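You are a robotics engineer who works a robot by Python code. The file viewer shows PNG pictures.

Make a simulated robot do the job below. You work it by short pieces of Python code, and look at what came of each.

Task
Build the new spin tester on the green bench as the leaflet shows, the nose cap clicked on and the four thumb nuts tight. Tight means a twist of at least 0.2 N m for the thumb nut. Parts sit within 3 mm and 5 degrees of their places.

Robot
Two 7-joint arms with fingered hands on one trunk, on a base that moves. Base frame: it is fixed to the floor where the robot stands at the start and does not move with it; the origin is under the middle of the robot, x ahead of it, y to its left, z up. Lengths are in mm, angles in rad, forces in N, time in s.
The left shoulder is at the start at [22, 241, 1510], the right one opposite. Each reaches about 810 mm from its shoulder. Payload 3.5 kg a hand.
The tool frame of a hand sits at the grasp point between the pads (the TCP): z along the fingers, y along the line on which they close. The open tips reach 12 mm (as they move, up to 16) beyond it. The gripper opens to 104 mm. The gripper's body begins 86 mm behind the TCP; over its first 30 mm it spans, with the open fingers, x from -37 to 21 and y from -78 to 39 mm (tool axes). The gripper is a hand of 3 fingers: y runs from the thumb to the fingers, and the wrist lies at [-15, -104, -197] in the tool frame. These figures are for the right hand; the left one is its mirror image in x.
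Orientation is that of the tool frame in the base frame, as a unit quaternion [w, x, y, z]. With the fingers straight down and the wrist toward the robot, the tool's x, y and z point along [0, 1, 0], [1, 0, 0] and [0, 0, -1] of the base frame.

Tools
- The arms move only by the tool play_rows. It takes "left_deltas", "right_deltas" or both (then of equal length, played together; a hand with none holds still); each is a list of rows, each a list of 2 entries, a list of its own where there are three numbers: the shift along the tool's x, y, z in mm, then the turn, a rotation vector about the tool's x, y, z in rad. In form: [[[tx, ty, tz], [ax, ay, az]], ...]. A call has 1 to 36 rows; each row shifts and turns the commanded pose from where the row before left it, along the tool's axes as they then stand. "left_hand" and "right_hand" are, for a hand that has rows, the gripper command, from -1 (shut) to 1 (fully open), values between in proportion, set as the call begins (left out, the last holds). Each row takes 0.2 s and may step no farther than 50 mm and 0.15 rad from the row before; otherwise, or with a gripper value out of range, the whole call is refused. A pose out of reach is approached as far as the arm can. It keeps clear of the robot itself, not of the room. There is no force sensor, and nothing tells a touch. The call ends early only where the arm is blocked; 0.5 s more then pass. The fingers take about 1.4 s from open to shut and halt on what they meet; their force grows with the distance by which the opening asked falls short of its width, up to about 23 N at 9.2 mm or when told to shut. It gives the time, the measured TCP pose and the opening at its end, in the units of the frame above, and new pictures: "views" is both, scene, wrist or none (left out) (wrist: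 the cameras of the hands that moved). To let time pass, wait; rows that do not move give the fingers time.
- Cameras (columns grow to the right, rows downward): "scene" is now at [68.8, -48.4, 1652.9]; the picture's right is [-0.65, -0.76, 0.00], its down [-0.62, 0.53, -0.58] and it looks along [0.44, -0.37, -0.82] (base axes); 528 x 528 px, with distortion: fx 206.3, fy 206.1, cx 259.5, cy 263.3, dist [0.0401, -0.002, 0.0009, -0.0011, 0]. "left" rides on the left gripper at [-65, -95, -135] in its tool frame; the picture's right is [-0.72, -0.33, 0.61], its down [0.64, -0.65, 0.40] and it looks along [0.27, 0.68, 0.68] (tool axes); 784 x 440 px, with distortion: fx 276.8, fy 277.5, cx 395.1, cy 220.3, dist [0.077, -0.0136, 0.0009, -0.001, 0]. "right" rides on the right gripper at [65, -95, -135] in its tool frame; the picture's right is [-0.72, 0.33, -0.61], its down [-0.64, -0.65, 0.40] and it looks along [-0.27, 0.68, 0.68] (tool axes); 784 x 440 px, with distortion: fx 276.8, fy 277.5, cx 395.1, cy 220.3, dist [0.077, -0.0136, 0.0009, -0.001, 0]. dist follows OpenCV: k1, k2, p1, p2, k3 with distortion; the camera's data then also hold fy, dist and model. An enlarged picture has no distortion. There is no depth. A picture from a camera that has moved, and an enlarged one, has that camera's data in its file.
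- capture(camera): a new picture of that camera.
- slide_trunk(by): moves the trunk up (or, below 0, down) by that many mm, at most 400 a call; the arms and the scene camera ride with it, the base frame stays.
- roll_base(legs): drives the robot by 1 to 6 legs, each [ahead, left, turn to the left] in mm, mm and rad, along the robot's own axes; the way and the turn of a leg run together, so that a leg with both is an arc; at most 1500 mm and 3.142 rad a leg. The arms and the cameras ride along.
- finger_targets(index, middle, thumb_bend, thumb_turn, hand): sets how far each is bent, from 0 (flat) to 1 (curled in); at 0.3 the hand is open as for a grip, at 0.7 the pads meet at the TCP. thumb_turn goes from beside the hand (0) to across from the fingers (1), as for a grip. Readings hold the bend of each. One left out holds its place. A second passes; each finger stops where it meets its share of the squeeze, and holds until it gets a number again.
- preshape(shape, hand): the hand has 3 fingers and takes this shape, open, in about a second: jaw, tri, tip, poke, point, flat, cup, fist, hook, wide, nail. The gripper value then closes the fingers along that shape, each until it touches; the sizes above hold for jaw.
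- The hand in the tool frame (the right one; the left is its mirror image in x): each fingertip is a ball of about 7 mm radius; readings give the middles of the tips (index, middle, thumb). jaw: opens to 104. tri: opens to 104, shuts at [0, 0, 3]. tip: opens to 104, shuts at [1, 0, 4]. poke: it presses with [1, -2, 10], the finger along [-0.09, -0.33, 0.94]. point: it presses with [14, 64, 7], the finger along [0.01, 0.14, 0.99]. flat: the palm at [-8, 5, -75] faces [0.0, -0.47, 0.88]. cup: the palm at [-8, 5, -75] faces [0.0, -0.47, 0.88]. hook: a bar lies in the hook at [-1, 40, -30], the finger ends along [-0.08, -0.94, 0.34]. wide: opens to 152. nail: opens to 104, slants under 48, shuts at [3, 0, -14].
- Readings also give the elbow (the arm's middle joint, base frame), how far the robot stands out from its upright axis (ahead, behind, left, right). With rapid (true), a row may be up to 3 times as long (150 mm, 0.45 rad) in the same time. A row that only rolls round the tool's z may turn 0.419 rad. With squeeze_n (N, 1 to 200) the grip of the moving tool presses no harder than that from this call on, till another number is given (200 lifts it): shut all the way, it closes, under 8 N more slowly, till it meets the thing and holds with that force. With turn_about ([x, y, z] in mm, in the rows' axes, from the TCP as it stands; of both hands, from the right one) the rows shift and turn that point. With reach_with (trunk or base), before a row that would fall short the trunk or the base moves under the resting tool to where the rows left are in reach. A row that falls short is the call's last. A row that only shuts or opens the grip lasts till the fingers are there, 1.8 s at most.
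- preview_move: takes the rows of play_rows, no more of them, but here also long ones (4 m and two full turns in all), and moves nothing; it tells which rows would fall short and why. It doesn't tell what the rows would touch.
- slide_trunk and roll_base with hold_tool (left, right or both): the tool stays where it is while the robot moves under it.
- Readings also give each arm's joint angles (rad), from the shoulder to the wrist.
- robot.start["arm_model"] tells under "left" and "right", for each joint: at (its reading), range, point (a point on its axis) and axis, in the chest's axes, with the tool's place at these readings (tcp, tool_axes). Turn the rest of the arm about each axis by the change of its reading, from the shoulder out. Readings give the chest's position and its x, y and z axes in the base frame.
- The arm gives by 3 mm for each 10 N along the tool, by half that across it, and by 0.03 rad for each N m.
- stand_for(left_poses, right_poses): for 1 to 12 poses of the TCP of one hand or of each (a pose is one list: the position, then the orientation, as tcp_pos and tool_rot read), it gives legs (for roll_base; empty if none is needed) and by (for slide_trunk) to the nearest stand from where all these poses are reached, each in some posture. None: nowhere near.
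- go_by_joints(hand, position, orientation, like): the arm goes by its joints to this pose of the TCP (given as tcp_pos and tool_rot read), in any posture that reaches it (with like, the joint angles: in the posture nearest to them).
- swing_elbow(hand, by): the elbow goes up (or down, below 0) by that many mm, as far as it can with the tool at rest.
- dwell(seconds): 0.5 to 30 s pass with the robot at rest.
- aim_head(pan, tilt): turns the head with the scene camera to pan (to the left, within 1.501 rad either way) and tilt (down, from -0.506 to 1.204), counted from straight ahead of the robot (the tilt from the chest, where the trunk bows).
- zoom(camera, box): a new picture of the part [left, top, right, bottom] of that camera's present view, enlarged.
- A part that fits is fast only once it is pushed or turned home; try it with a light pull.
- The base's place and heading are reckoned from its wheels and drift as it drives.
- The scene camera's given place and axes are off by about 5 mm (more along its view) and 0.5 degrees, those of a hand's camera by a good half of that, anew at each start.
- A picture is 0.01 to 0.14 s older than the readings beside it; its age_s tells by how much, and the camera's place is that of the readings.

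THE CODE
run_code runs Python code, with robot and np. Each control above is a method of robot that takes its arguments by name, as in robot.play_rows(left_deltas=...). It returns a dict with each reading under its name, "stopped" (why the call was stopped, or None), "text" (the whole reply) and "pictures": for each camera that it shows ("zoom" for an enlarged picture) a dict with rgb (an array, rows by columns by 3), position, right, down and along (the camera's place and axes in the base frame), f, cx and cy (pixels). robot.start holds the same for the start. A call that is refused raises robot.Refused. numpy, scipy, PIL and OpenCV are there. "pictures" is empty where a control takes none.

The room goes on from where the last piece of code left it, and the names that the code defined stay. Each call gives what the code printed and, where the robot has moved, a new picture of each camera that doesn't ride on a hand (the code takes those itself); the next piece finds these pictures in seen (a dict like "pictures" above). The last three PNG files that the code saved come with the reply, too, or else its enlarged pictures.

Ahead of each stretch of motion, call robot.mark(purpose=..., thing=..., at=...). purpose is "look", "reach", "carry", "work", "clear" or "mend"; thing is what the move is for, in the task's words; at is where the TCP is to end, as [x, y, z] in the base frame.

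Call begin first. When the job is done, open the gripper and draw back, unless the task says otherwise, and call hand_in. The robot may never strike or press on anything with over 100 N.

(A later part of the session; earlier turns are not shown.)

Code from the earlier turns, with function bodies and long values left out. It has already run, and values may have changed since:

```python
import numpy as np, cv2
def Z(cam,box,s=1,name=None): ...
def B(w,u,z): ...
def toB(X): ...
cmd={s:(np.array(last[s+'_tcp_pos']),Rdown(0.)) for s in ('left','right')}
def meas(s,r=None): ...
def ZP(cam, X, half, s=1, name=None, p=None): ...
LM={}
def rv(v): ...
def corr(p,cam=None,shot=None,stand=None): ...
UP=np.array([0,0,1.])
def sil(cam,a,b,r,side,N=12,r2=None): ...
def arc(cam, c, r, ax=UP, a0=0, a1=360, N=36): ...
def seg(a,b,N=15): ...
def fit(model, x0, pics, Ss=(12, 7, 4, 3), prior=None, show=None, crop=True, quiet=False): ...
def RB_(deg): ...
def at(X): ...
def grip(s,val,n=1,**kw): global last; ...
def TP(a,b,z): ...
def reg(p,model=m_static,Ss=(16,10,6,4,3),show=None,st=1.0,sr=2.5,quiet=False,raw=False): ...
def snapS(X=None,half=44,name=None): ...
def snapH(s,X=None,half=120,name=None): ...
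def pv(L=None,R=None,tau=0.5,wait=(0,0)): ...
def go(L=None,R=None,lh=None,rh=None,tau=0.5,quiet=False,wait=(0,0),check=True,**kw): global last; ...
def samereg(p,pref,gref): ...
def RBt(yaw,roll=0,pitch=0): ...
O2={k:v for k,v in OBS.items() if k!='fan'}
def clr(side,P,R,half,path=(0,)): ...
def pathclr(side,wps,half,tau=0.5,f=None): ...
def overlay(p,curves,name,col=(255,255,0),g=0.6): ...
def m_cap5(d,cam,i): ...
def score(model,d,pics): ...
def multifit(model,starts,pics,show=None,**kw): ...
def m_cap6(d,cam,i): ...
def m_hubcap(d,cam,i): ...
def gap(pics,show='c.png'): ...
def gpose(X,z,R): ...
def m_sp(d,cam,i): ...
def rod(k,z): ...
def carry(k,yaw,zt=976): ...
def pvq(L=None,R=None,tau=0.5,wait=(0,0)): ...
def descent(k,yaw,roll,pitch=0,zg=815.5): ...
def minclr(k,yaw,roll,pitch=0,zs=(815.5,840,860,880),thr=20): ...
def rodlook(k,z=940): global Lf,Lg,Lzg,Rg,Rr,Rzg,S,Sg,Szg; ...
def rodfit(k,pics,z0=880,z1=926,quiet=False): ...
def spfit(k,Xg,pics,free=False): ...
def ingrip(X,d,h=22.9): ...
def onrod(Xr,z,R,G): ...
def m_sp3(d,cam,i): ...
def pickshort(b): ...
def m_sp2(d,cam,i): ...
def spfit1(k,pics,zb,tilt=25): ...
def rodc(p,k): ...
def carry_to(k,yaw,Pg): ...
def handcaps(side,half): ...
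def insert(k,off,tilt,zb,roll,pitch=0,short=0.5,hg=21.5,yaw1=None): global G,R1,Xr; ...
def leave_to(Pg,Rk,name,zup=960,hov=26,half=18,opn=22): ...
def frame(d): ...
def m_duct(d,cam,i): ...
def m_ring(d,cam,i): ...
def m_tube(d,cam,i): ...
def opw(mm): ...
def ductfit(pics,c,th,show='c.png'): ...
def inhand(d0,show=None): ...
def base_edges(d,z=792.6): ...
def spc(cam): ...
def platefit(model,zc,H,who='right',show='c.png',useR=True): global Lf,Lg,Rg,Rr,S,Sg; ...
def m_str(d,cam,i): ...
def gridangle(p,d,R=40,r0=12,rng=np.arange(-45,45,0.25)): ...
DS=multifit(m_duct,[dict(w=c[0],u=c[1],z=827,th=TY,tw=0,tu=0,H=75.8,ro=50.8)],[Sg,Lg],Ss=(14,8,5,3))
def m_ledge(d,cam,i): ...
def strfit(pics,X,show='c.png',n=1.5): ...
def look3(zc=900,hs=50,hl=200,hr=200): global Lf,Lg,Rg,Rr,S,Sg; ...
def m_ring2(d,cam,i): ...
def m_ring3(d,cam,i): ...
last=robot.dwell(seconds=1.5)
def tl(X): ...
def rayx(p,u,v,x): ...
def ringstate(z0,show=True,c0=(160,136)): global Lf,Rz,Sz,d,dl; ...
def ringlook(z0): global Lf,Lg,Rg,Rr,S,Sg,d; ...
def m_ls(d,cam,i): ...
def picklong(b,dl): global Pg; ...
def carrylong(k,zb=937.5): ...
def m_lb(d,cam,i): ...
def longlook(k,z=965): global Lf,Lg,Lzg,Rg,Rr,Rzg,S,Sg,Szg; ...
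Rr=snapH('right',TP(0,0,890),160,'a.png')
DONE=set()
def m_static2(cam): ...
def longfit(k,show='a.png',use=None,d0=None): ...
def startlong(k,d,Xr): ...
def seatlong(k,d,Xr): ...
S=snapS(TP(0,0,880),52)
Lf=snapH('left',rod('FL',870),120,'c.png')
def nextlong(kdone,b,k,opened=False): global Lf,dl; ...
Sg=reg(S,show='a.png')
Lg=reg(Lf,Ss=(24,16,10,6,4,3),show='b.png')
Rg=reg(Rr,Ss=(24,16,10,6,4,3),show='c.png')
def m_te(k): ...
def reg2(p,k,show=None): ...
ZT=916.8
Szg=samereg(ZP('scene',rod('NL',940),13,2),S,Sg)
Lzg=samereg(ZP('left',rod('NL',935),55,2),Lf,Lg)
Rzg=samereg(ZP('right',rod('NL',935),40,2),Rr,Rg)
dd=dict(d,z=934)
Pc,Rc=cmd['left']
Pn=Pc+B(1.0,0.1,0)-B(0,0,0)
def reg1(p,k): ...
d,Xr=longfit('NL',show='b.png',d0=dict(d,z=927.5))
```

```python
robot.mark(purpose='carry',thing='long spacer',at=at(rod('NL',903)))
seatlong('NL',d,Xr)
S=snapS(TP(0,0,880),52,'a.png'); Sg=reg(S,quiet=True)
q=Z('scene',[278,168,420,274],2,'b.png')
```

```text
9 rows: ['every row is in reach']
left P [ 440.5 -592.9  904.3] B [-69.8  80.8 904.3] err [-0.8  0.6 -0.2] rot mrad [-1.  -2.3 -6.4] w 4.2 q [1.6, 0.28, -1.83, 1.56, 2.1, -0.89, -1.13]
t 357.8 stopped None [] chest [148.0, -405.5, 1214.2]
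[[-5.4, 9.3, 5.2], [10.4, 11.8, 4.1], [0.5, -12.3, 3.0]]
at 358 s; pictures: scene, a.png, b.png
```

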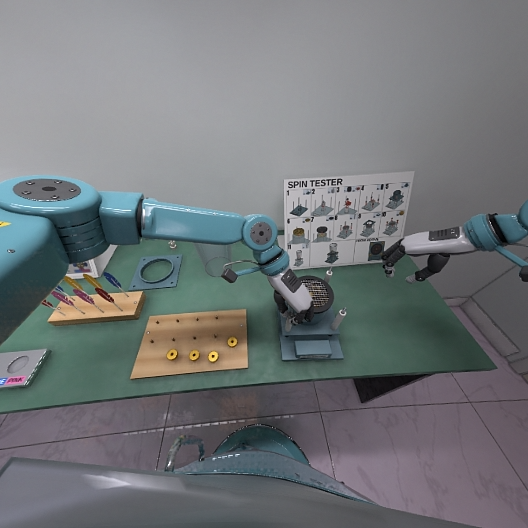

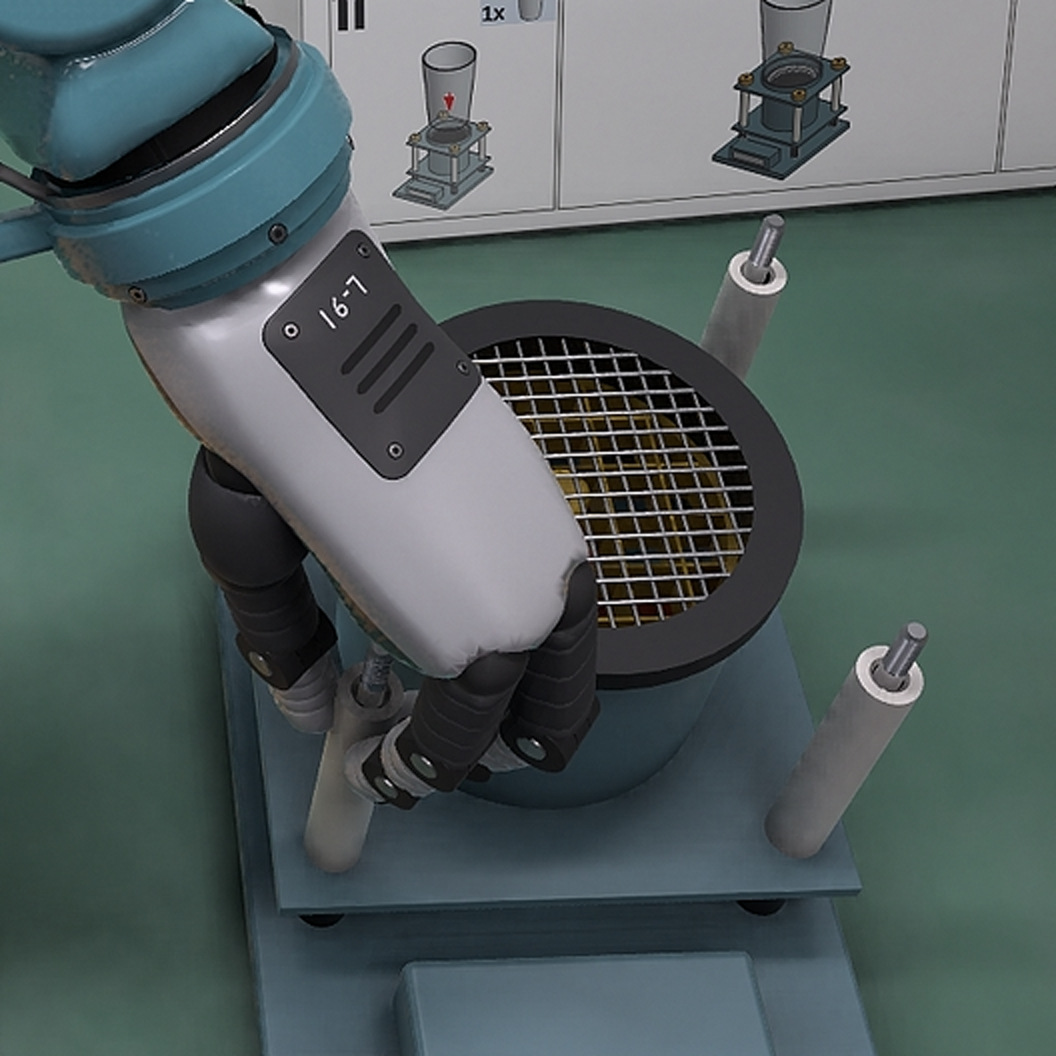

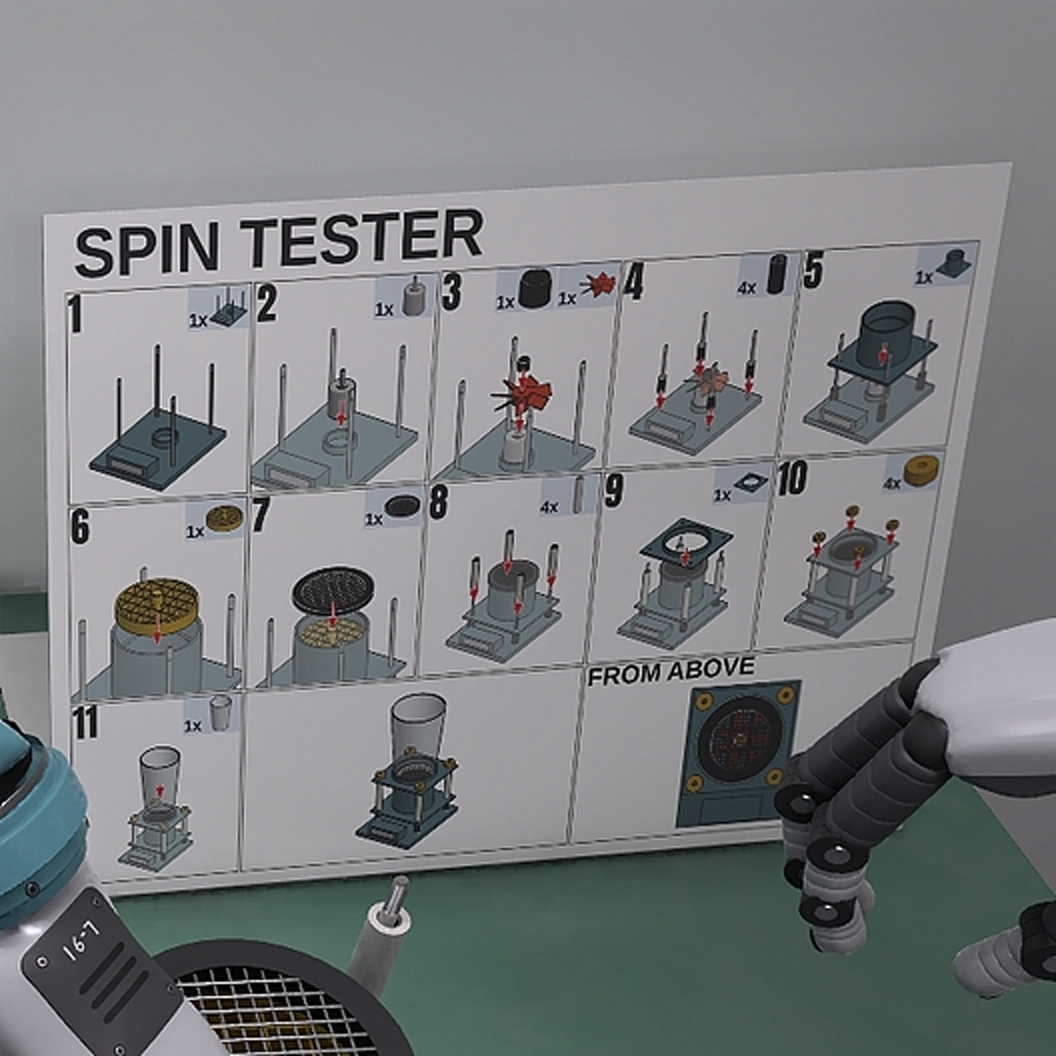

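```python
q=Z('scene',[355,208,402,242],2,'a.png')
Tc=B(202,495.3,790)
Tz=ZP('scene',Tc,32,2,'b.png'); Tzg=samereg(Tz,S,Sg)
Nz=ZP('scene',LM['n3'],16,2,'c.png'); Nzg=samereg(Nz,S,Sg)
```

```text
at 358 s; pictures: a.png, b.png, c.png
```

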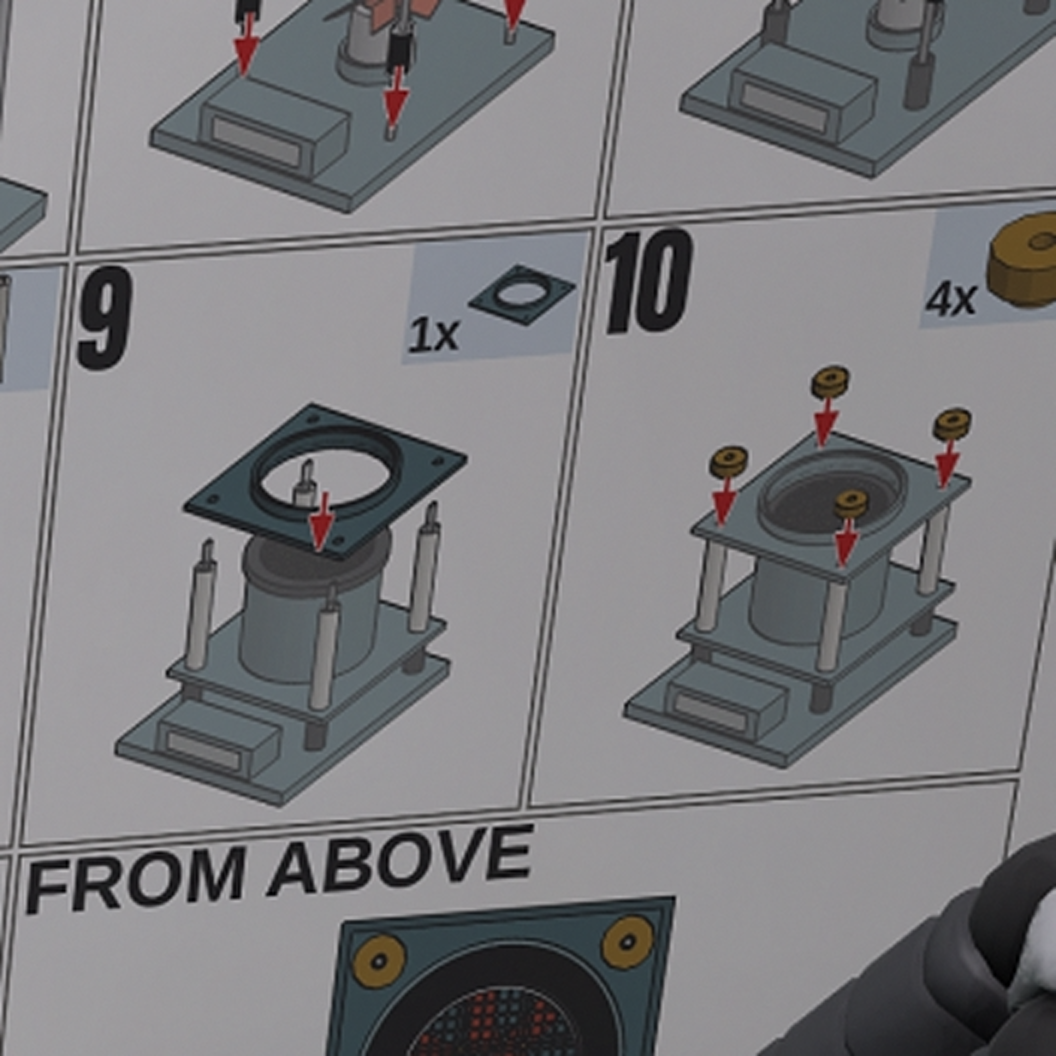

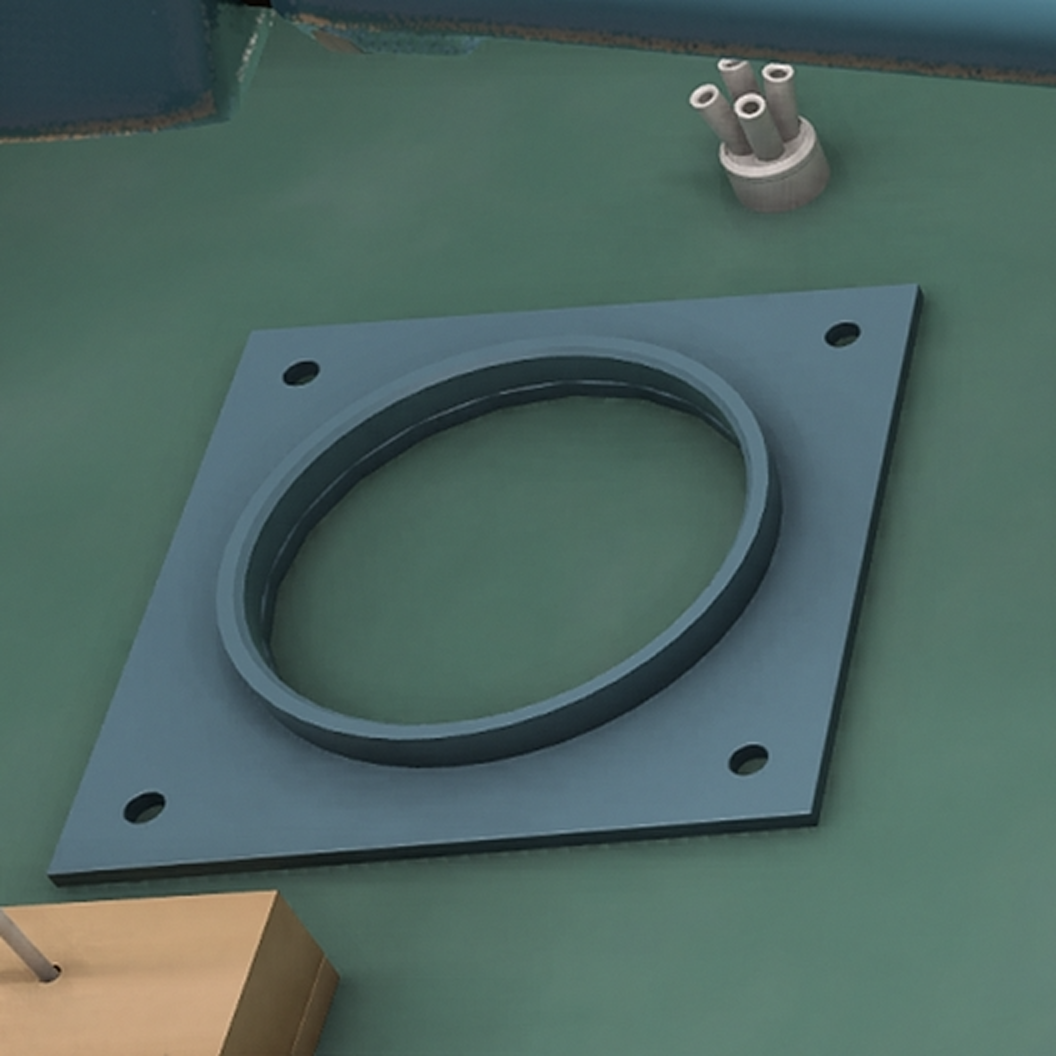

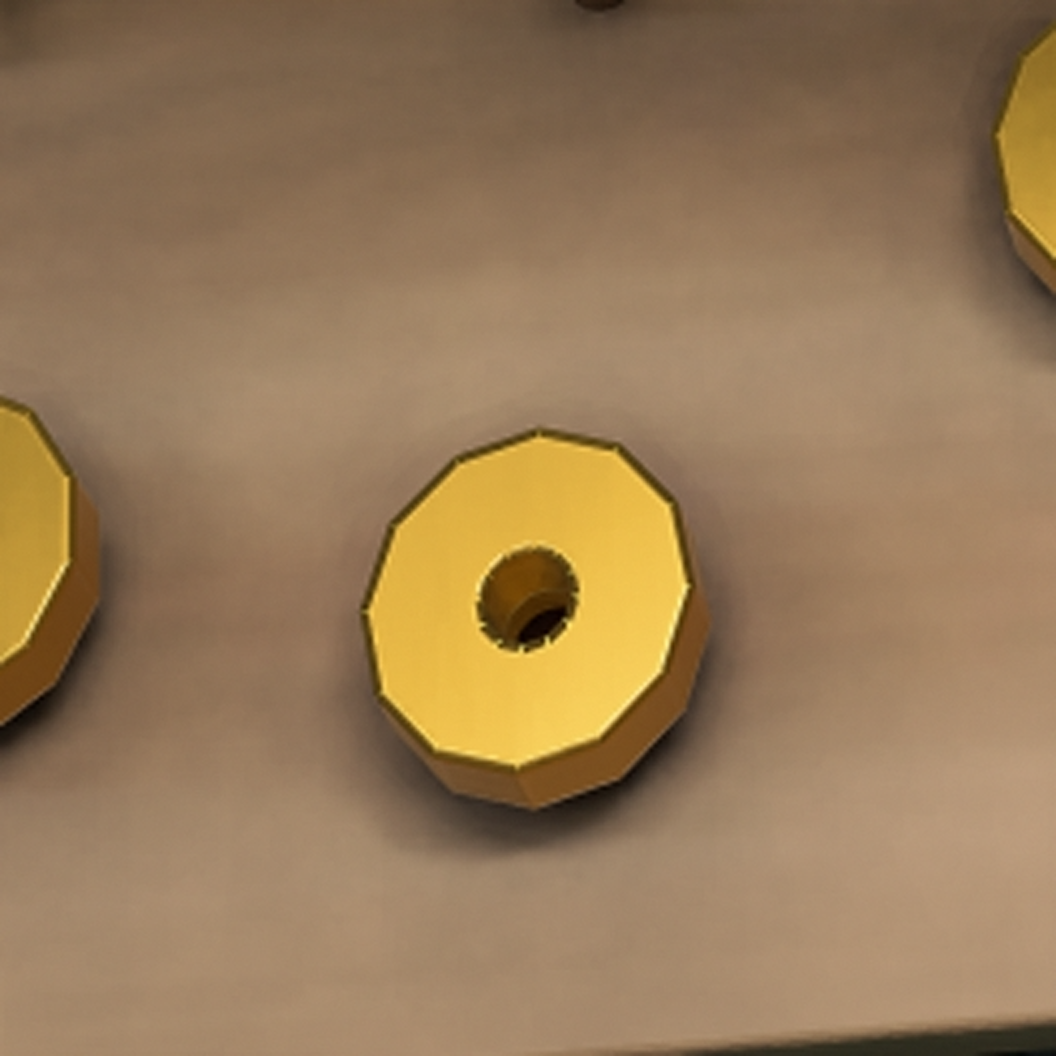

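```python
def m_top(d,cam,i):
    c,ea,eb,ax=frame(d); h=d.get('h',TPH['h']); ro=d.get('ro',TPH['ro']); H=d.get('H',TPH['H']); out=[]
    for e1,e2 in ((ea,eb),(eb,-ea),(-ea,-eb),(-eb,ea)):
        out.append(seg(c+e1*h-e2*(h-3),c+e1*h+e2*(h-3),22))
        out.append(arc(cam,c+(e1+e2)*59.94,d.get('rh',TPH['rh']),ax,0,337,16))
    out+=[arc(cam,c+ax*H,ro,ax,0,355,60),arc(cam,c,ro,ax,-70,70,24)]
    return out
TPH=dict(h=74.7,ro=55,H=11,rh=3.9)
st=[dict(w=202,u=495.3,z=783.4,th=1.3,h=74.7,ro=ro,H=H,rh=3.9) for ro in (53,55,56) for H in (9,11,13)]
dT_=multifit(m_top,st,[Tzg],Ss=(24,14,8,5,3),prior=dict(z=0.01),show='a.png')
Rr=snapH('right',TP(0,0,890),160); Rg=reg(Rr,Ss=(24,16,10,6,4,3),quiet=True)
dm=multifit(m_ring3,[dict(w=-11,u=16.5,z=910.3,tw=0,tu=0)],[Sg,Rg],Ss=(20,14,8,5,3),prior=dict(tw=100,tu=100),show='b.png')
dd=fit(m_duct,dict(DS),[Sg,Rg],Ss=(8,5,3),prior={k:(2 if k in 'wuz' else 1) for k in DS})
```

```text
0.97 {'w': 201.5, 'u': 495.2, 'z': 783.4, 'th': 1.3, 'h': 74.9, 'ro': 55.9, 'H': 10.2, 'rh': 3.8}
0.97 {'w': 201.5, 'u': 495.2, 'z': 783.4, 'th': 1.3, 'h': 74.9, 'ro': 55.9, 'H': 10.2, 'rh': 3.8}
0.97 {'w': 201.5, 'u': 495.2, 'z': 783.4, 'th': 1.3, 'h': 74.9, 'ro': 55.9, 'H': 10.2, 'rh': 3.8}
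0.746 {'w': -11.5, 'u': 17.2, 'z': 911.5, 'tw': -0.8, 'tu': -9.8}
{'w': (-9.84, 0.04), 'u': (16.93, 0.04), 'z': (825.9, 0.07), 'th': (-2.56, 0.03), 'tw': (-1.65, 0.66), 'tu': (0.44, 0.6), 'H': (76.0, 0.09), 'ro': (50.3, 0.05)} inl 212 / 568
at 358 s; pictures: a.png, b.png
```

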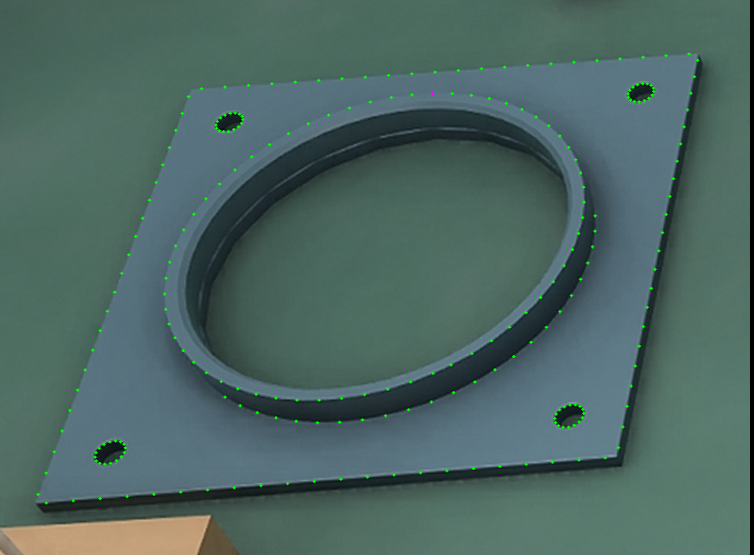

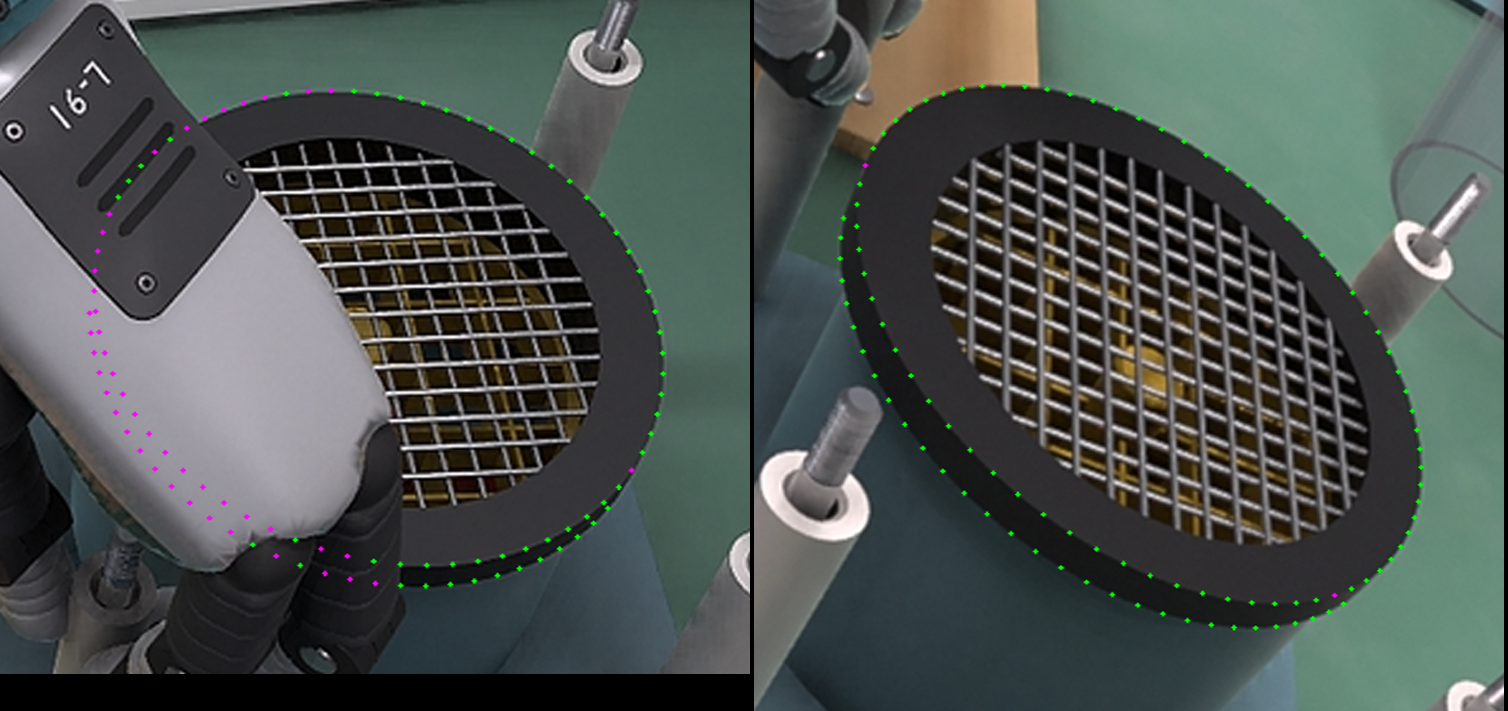

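```python
TPH=dict(h=74.9,ro=55.9,H=10.2,rh=3.85); TPP=dict(w=201.7,u=495.2,z=783.4,th=1.3)
DONE.add('NL'); O2['sNL']=(rod('NL',0),7.5,827,912); O2.pop('w1',None)
O2['f1']=(B(85,560,0),25,780,930); O2['f2']=(B(50,560,0),25,780,930)
Pc,Rc=cmd['left']; Rk=RBt(12,2.3,-1.4); GW=np.array([2.2,-0.6,0]); Tc=B(TPP['w'],TPP['u'],0)
Pg=np.r_[Tc[:2],790.9]-Rk@GW
w1_=[(Pc+[0,0,42],Rc,140)]
w2_=[(B(-62,95,980),RB_(-122),200,0.72),(B(30,280,1000),RB_(-55),235,0.72),(B(175,470,990),RB_(3),235,0.72),(Pg+[0,0,130],Rk,235,0.72),(Pg+[0,0,32],Rk,170)]
pathclr('left',w1_+w2_,70); print(pv(w1_+w2_))
print({k:v for k,v in clr('left',Pg,Rk,67).items() if v[0]<80})
Rp=rv([0,0,np.radians(-3.6)])@Rk
print(pv(w1_+w2_+[(Pg,Rk,200),(Pg+[0,0,200],Rk,235),(B(60,260,995),Rp,235),(B(-10,16,975),Rp,235),(B(-10,16,920),Rp,235)]))
```

```text
25 {'FL': (78.9, 'm3', 7), 'FR': (146.3, 'm3', 5), 'NL': (39.1, 'i1', 0), 'NR': (58.5, 'm2', 0), 'tube': (13.8, 'i3', 15), 'duct': (38.2, 'm2', 0), 'mesh': (31.2, 'm2', 0), 'sFR': (148.0, 'm1', 0), 'sNR': (54.3, 'm2', 0), 'sFL': (78.8, 't3', 0), 'sNL': (46.8, 'i1', 0), 'f1': (39.0, 'x', 24), 'f2': (58.3, 'x', 24), 'fan': (71.4, 'm3', 0)}
25 rows: ['every row is in reach']
True
{'tube': (61.8, 'cam'), 'f1': (25.1, 'x'), 'f2': (43.8, 'x')}
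43 rows: ['every row is in reach']
True
at 358 s; pictures: scene
```

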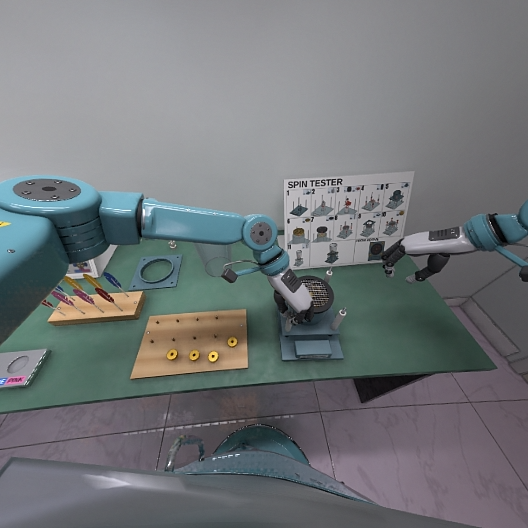

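```python
w2_=[(B(-62,95,985),RB_(-122),200,0.72),(B(15,290,1012),RB_(-55),235,0.72),(B(170,475,1000),RB_(3),235,0.72),(Pg+[0,0,130],Rk,235,0.72),(Pg+[0,0,32],Rk,170)]
robot.mark(purpose='clear',thing='long spacer',at=at(Pc+[0,0,42]))
grip('left',opw(25),1,squeeze_n=20)
go(w1_,tau=0.3,quiet=True)
pathclr('left',w2_,70)
robot.mark(purpose='reach',thing='top plate',at=at(Pg))
go(w2_,lh=opw(120))
print(last['left_fingertips'])
Lf=snapH('left',B(TPP['w'],TPP['u'],786),200); 
st=[dict(TPP,w=TPP['w']+a,u=TPP['u']+b,z=783.4+c) for a,b,c in ((0,0,0),(2,0,0),(-2,0,0),(0,2,0),(0,-2,0),(0,0,2),(0,0,-2))]
dl=multifit(m_top,st,[corr(Lf)],Ss=(30,20,14,8,5,3),show='a.png')
S=snapS(TP(0,0,880),52,'b.png')
```

```text
left width 24.2 tips [[-6.3, 20.2, 3.8], [11.5, 19.5, 4.9], [0.6, -20.8, 2.9]] bend [0.6, 0.6, 0.62, 1.0] t 359.0 None
3 rows: ['every row is in reach']
24 {'FL': (85.6, 't3', 0), 'FR': (150.6, 'm3', 3), 'NL': (47.1, 'i3', 3), 'NR': (62.4, 'm3', 0), 'tube': (28.7, 'i3', 13), 'duct': (55.6, 'm3', 0), 'mesh': (46.9, 'm3', 0), 'sFR': (154.1, 'm3', 2), 'sNR': (65.5, 'm3', 0), 'sFL': (86.4, 't3', 0), 'sNL': (63.1, 'm3', 0), 'f1': (39.0, 'x', 23), 'f2': (58.3, 'x', 23), 'fan': (104.7, 'm3', 0)}
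24 rows: ['every row is in reach']
left P [ 818.7 -273.8  824. ] B [204.4 492.8 824. ] err [ 1.5 -0.9  1.2] rot mrad [ 4.6 -3.8 -8.4] w 118.8 q [1.64, 0.9, -2.17, 1.4, 0.77, -0.7, 1.48]
t 365.5 stopped None [] chest [147.5, -405.4, 1211.6]
[[-7.0, 65.8, -1.9], [10.6, 67.1, 0.4], [0.0, -68.4, -3.1]]
0.548 {'w': 201.8, 'u': 496.7, 'z': 782.1, 'th': 1.3}
0.548 {'w': 201.8, 'u': 496.7, 'z': 782.1, 'th': 1.3}
0.548 {'w': 201.8, 'u': 496.7, 'z': 782.1, 'th': 1.3}
at 365 s; pictures: scene, a.png, b.png
```

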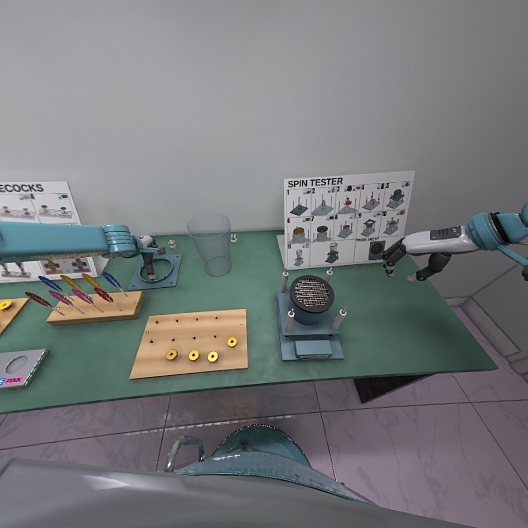

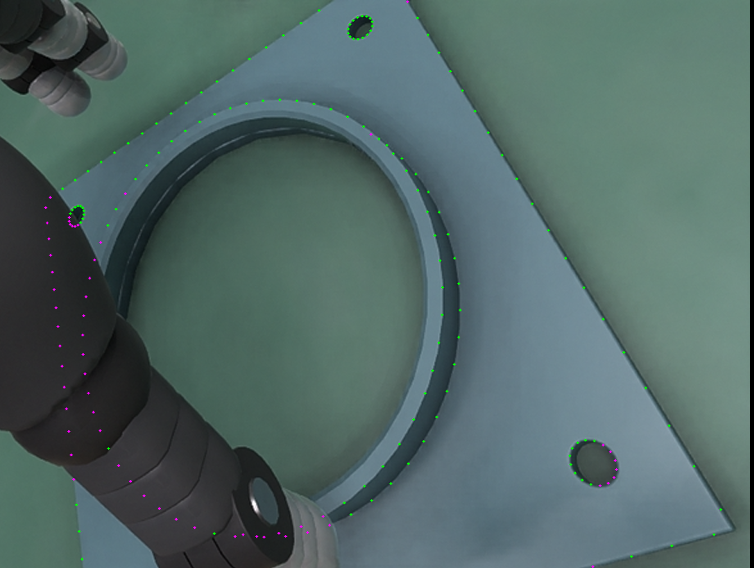

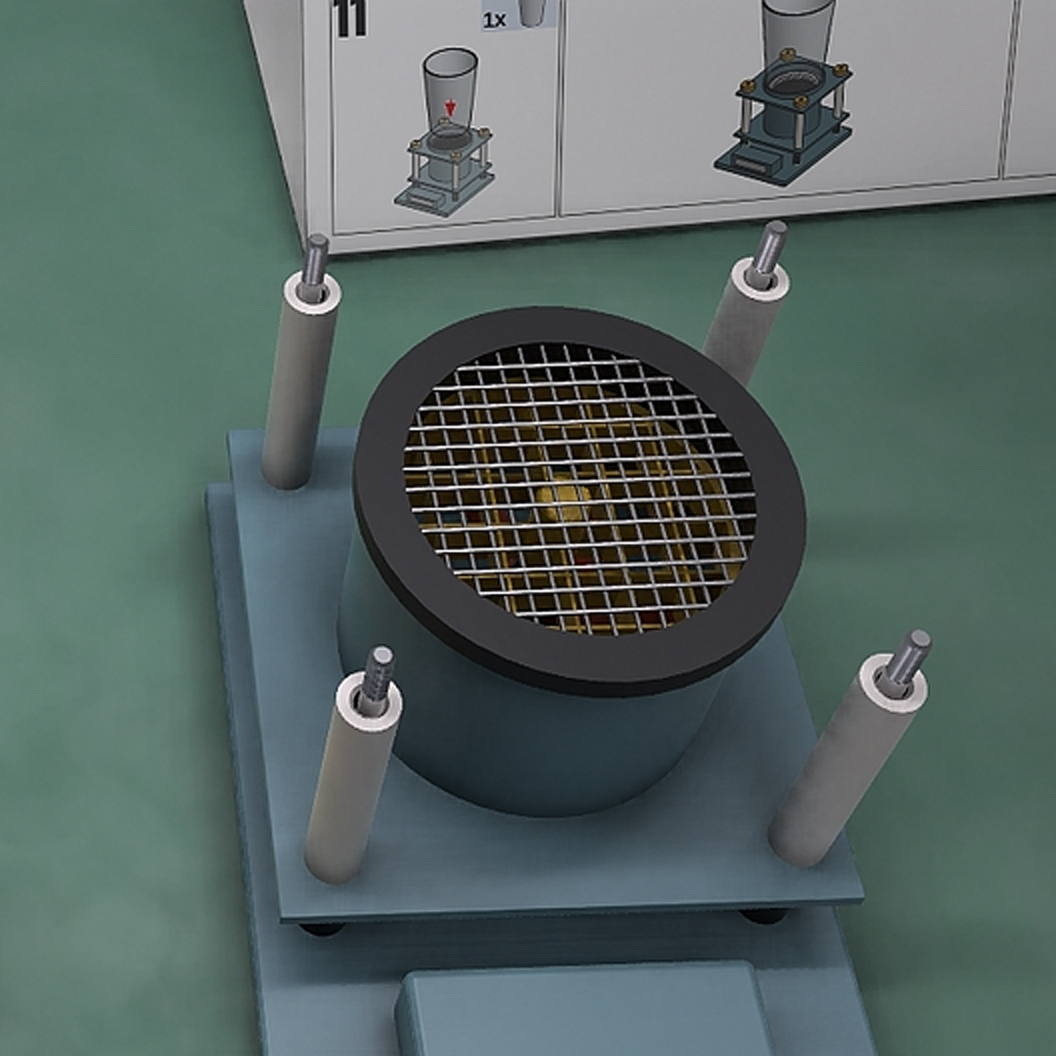

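```python
Pm_,Rm_=meas('left'); Pc,Rc=cmd['left']
dl_=B(dl['w'],dl['u'],0)-(Pm_+Rm_@GW); dl_[2]=-34.0; print(dl_)
Pg=Pc+dl_
go([(Pg+[0,0,14],Rc,70),(Pg,Rc,30)],tau=0.3)
print(last['left_fingertips'])
grip('left',-1,4,squeeze_n=5)
def topstate(c0,z0,th,show='a.png'):
    global Lf,dl
    Pm_,Rm_=meas('left'); tips=np.array(last['left_fingertips'])
    Lf=snapH('left',B(c0[0],c0[1],z0)+Rm_@np.array([-20,0,0]),260)
    st=[dict(w=c0[0]+a,u=c0[1]+b,z=z0+c,th=th,tw=0,tu=0) for a,b,c in ((0,0,0),(2,0,0),(-2,0,0),(0,2,0),(0,-2,0),(0,0,2),(0,0,-2))]
    dl=multifit(m_top,st,[corr(Lf)],Ss=(30,20,14,8,5,3),prior=dict(tw=100,tu=100),show=show)
    c,ea,eb,ax=frame(dl)
    print('TCP',toB(Pm_),'plate in tool',(Rm_.T@(c-Pm_)).round(1),(Rm_.T@ax).round(3))
    for t in tips:
        X=Pm_+Rm_@t; h=(X-c)@ax; print('  ball above collar top %.1f r %.1f'%(h-10.2,np.linalg.norm(X-c-h*ax)))
topstate((201.8,496.5),783,1.3)
```

```text
[ -0.9   2.2 -34. ]
6 rows: ['every row is in reach']
left P [ 818.1 -271.4  790.3] B [203.1 494.9 790.3] err [ 1.8 -0.7  1.5] rot mrad [ 0.4 -2.3 -7. ] w 118.8 q [1.54, 0.86, -2.14, 1.32, 0.71, -0.64, 1.53]
t 366.8 stopped None [] chest [147.5, -405.4, 1211.7]
[[-7.0, 65.8, -1.9], [10.6, 67.1, 0.4], [0.0, -68.4, -3.1]]
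left width 110.6 tips [[-5.6, 59.8, 2.2], [11.0, 61.1, 2.8], [-0.2, -65.0, -0.9]] bend [0.29, 0.29, 0.18, 0.97] t 368.0 None
0.553 {'w': 202.2, 'u': 496.4, 'z': 783.3, 'th': 1.3, 'tw': -0.9, 'tu': -3.5}
0.553 {'w': 202.2, 'u': 496.4, 'z': 783.3, 'th': 1.3, 'tw': -0.9, 'tu': -3.5}
0.553 {'w': 202.2, 'u': 496.4, 'z': 783.3, 'th': 1.3, 'tw': -0.9, 'tu': -3.5}
TCP [204.1 493.3 793.4] plate in tool [ 3.  -1.6 10.1] [ 0.  0. -1.]
  ball above collar top -0.5 r 61.8
  ball above collar top -0.3 r 62.9
  ball above collar top -1.5 r 63.8
at 368 s; pictures: scene, a.png
```

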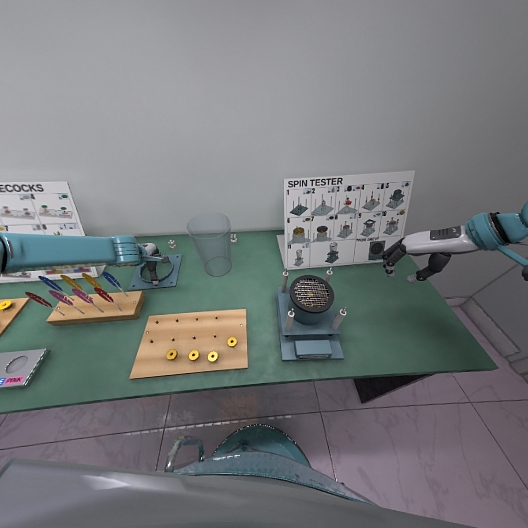

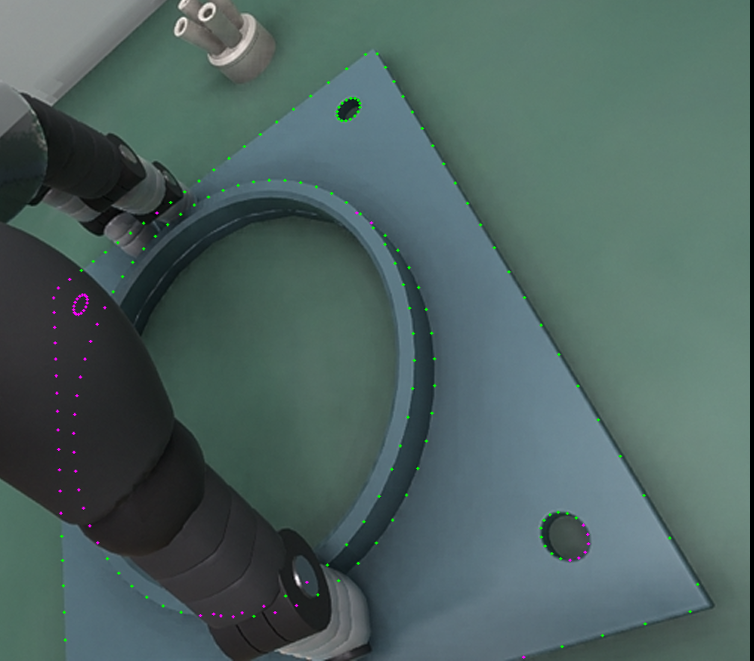

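```python
Pm_,Rm_=meas('left'); tips=np.array(last['left_fingertips']); TW=[Pm_+Rm_@t for t in tips]
Lz=ZP('left',(TW[0]+TW[1])/2,45,2,'a.png'); Lz2=ZP('left',TW[2],70,2,'b.png')
Rz=ZP('right',B(202,496,800),28,2,'c.png')
```

```text
at 368 s; pictures: a.png, b.png, c.png
```

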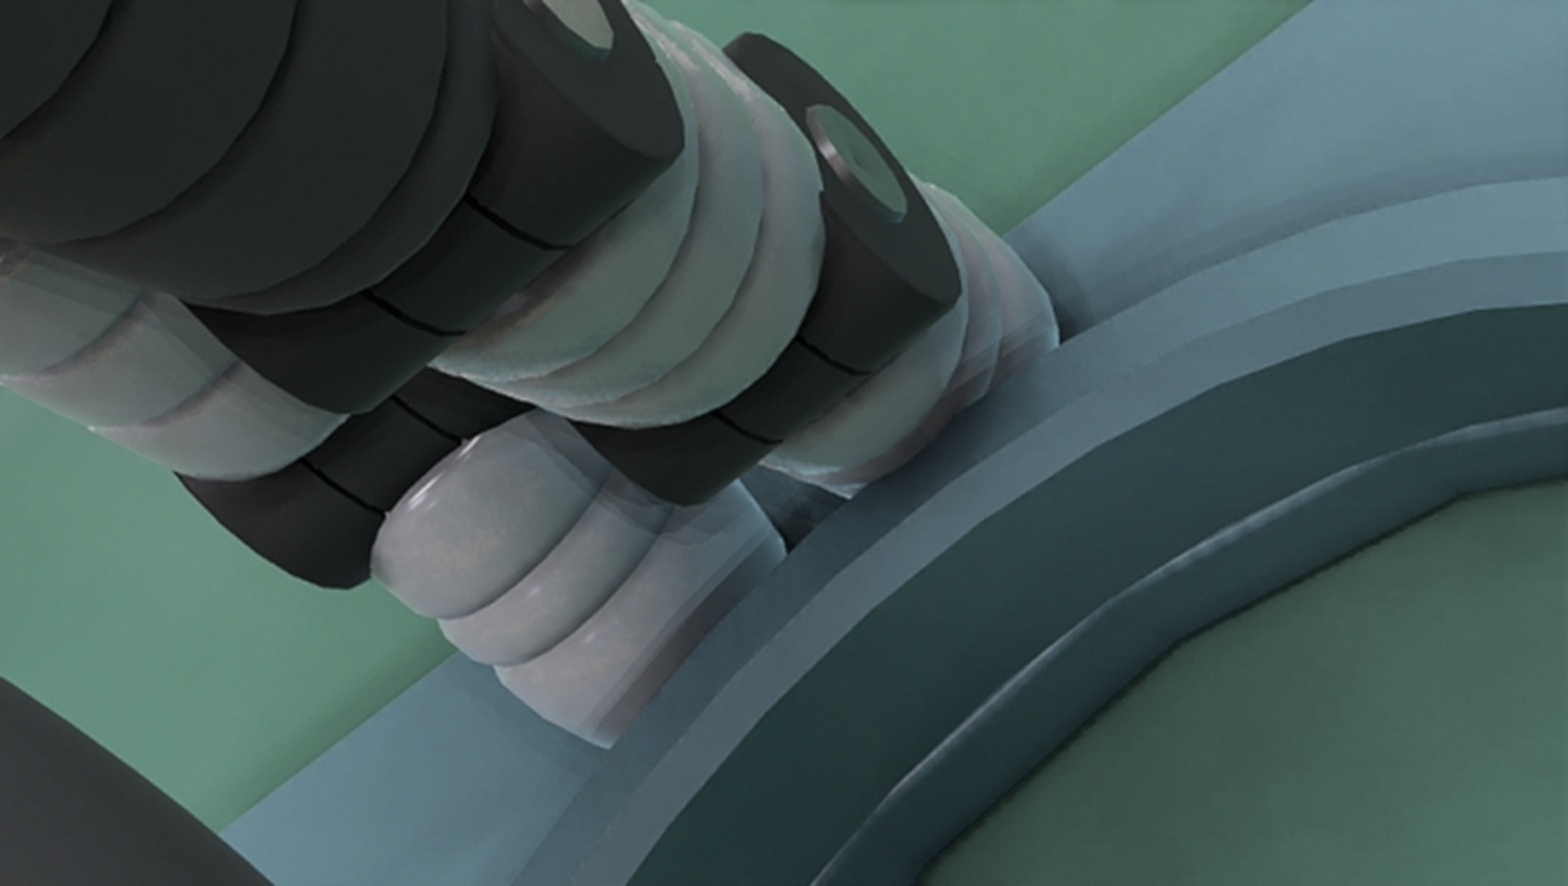

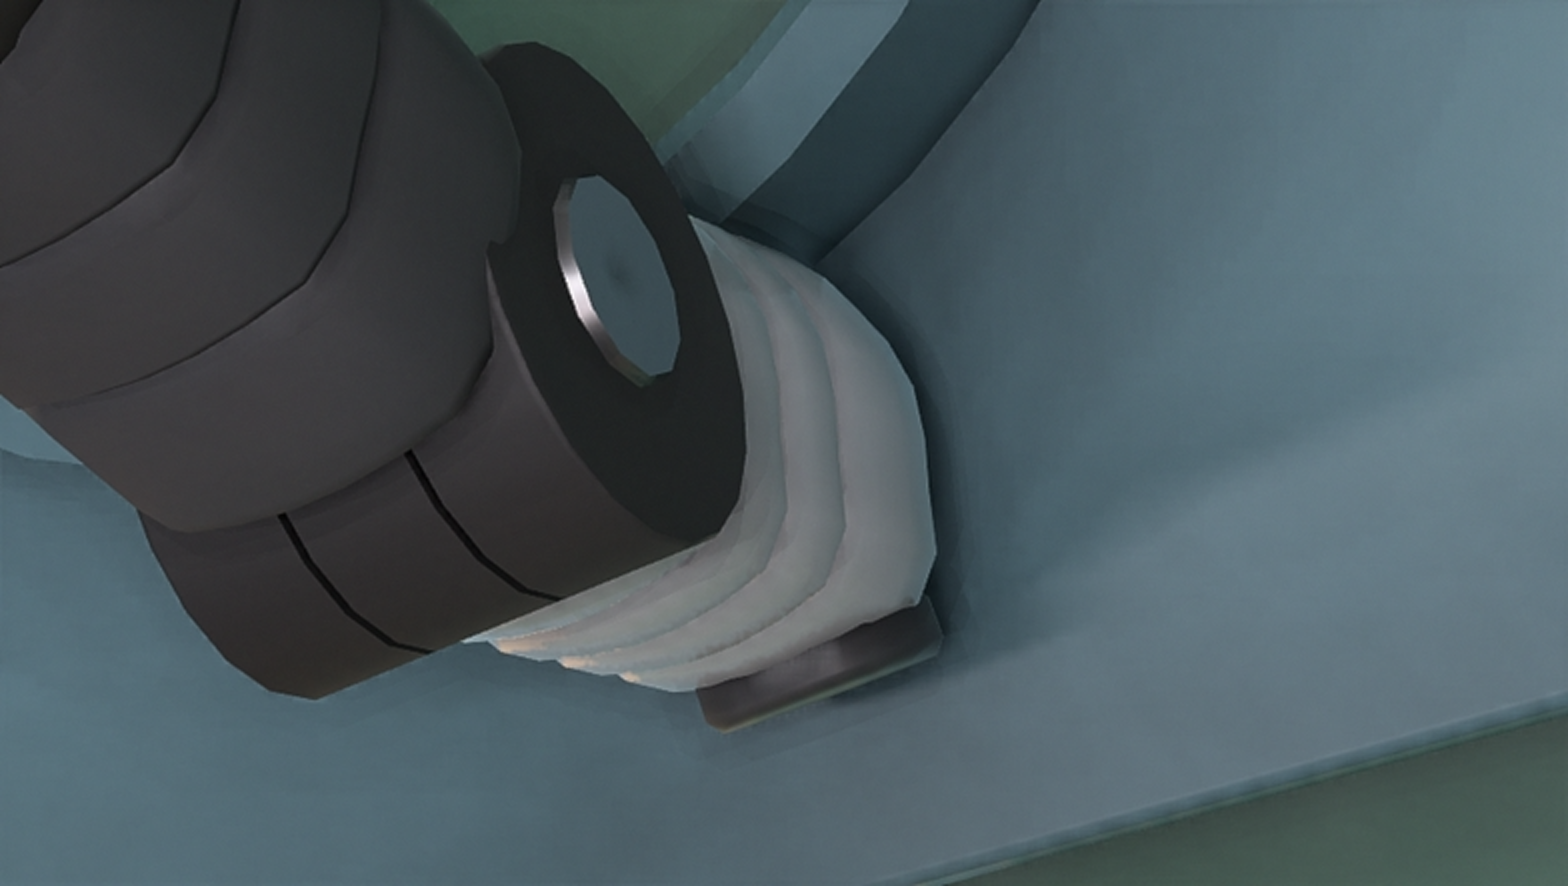

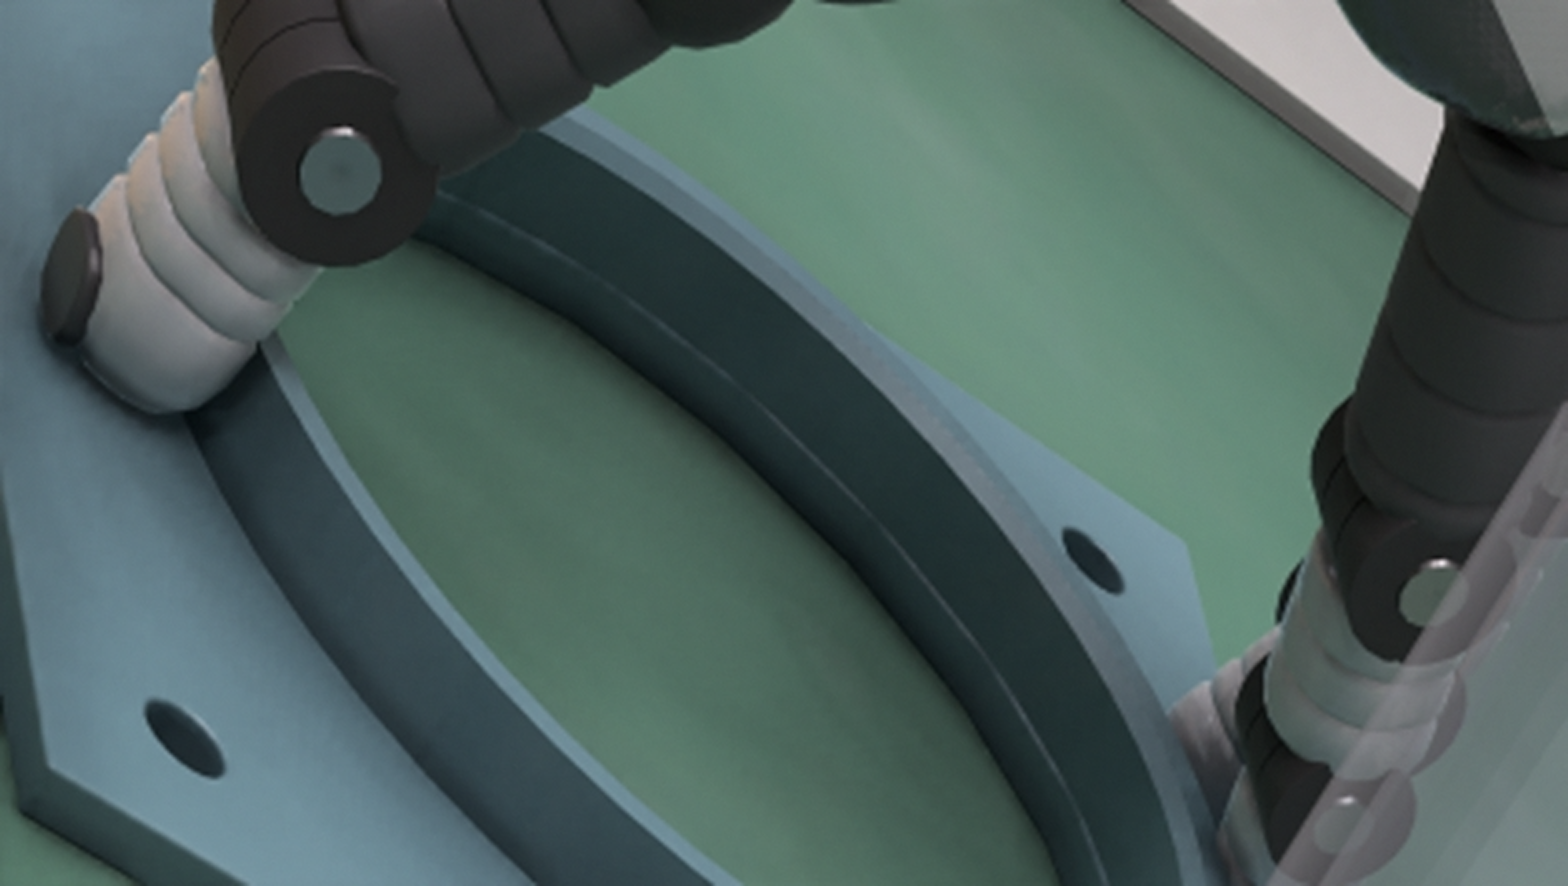

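```python
robot.mark(purpose='carry',thing='top plate',at=at(B(-9.4,16.2,925)))
Pc,Rc=cmd['left']
go([(Pc+[0,0,3.5],Rc,5),(Pc+[0,0,12],Rc,20)],tau=0.3,lh=-1,squeeze_n=6)
print(last['left_fingertips'],last['left_bend'])
topstate((201.8,496.5),791,1.3)
```

```text
8 rows: ['every row is in reach']
left P [ 816.7 -272.3  802.9] B [202.  493.6 802.9] err [ 0.4 -1.6  2.1] rot mrad [ 4.6 -3.8 -8.4] w 109.3 q [1.57, 0.88, -2.14, 1.36, 0.72, -0.67, 1.52]
t 370.1 stopped None [] chest [147.7, -405.4, 1211.6]
[[-6.0, 59.4, 3.0], [11.5, 58.8, 2.4], [-0.3, -61.9, -0.9]] [0.3, 0.3, 0.38, 0.97]
0.531 {'w': 202.0, 'u': 498.1, 'z': 789.2, 'th': 1.2, 'tw': 27.0, 'tu': -19.0}
0.531 {'w': 202.0, 'u': 498.1, 'z': 789.2, 'th': 1.2, 'tw': 27.0, 'tu': -19.0}
0.531 {'w': 202.0, 'u': 498.1, 'z': 789.2, 'th': 1.2, 'tw': 27.0, 'tu': -19.0}
TCP [202.  493.6 802.9] plate in tool [ 3.7  0.5 13.9] [ 0.   0.1 -1. ]
  ball above collar top 3.5 r 59.1
  ball above collar top 4.4 r 58.1
  ball above collar top 1.4 r 63.2
at 370 s; pictures: scene, a.png
```

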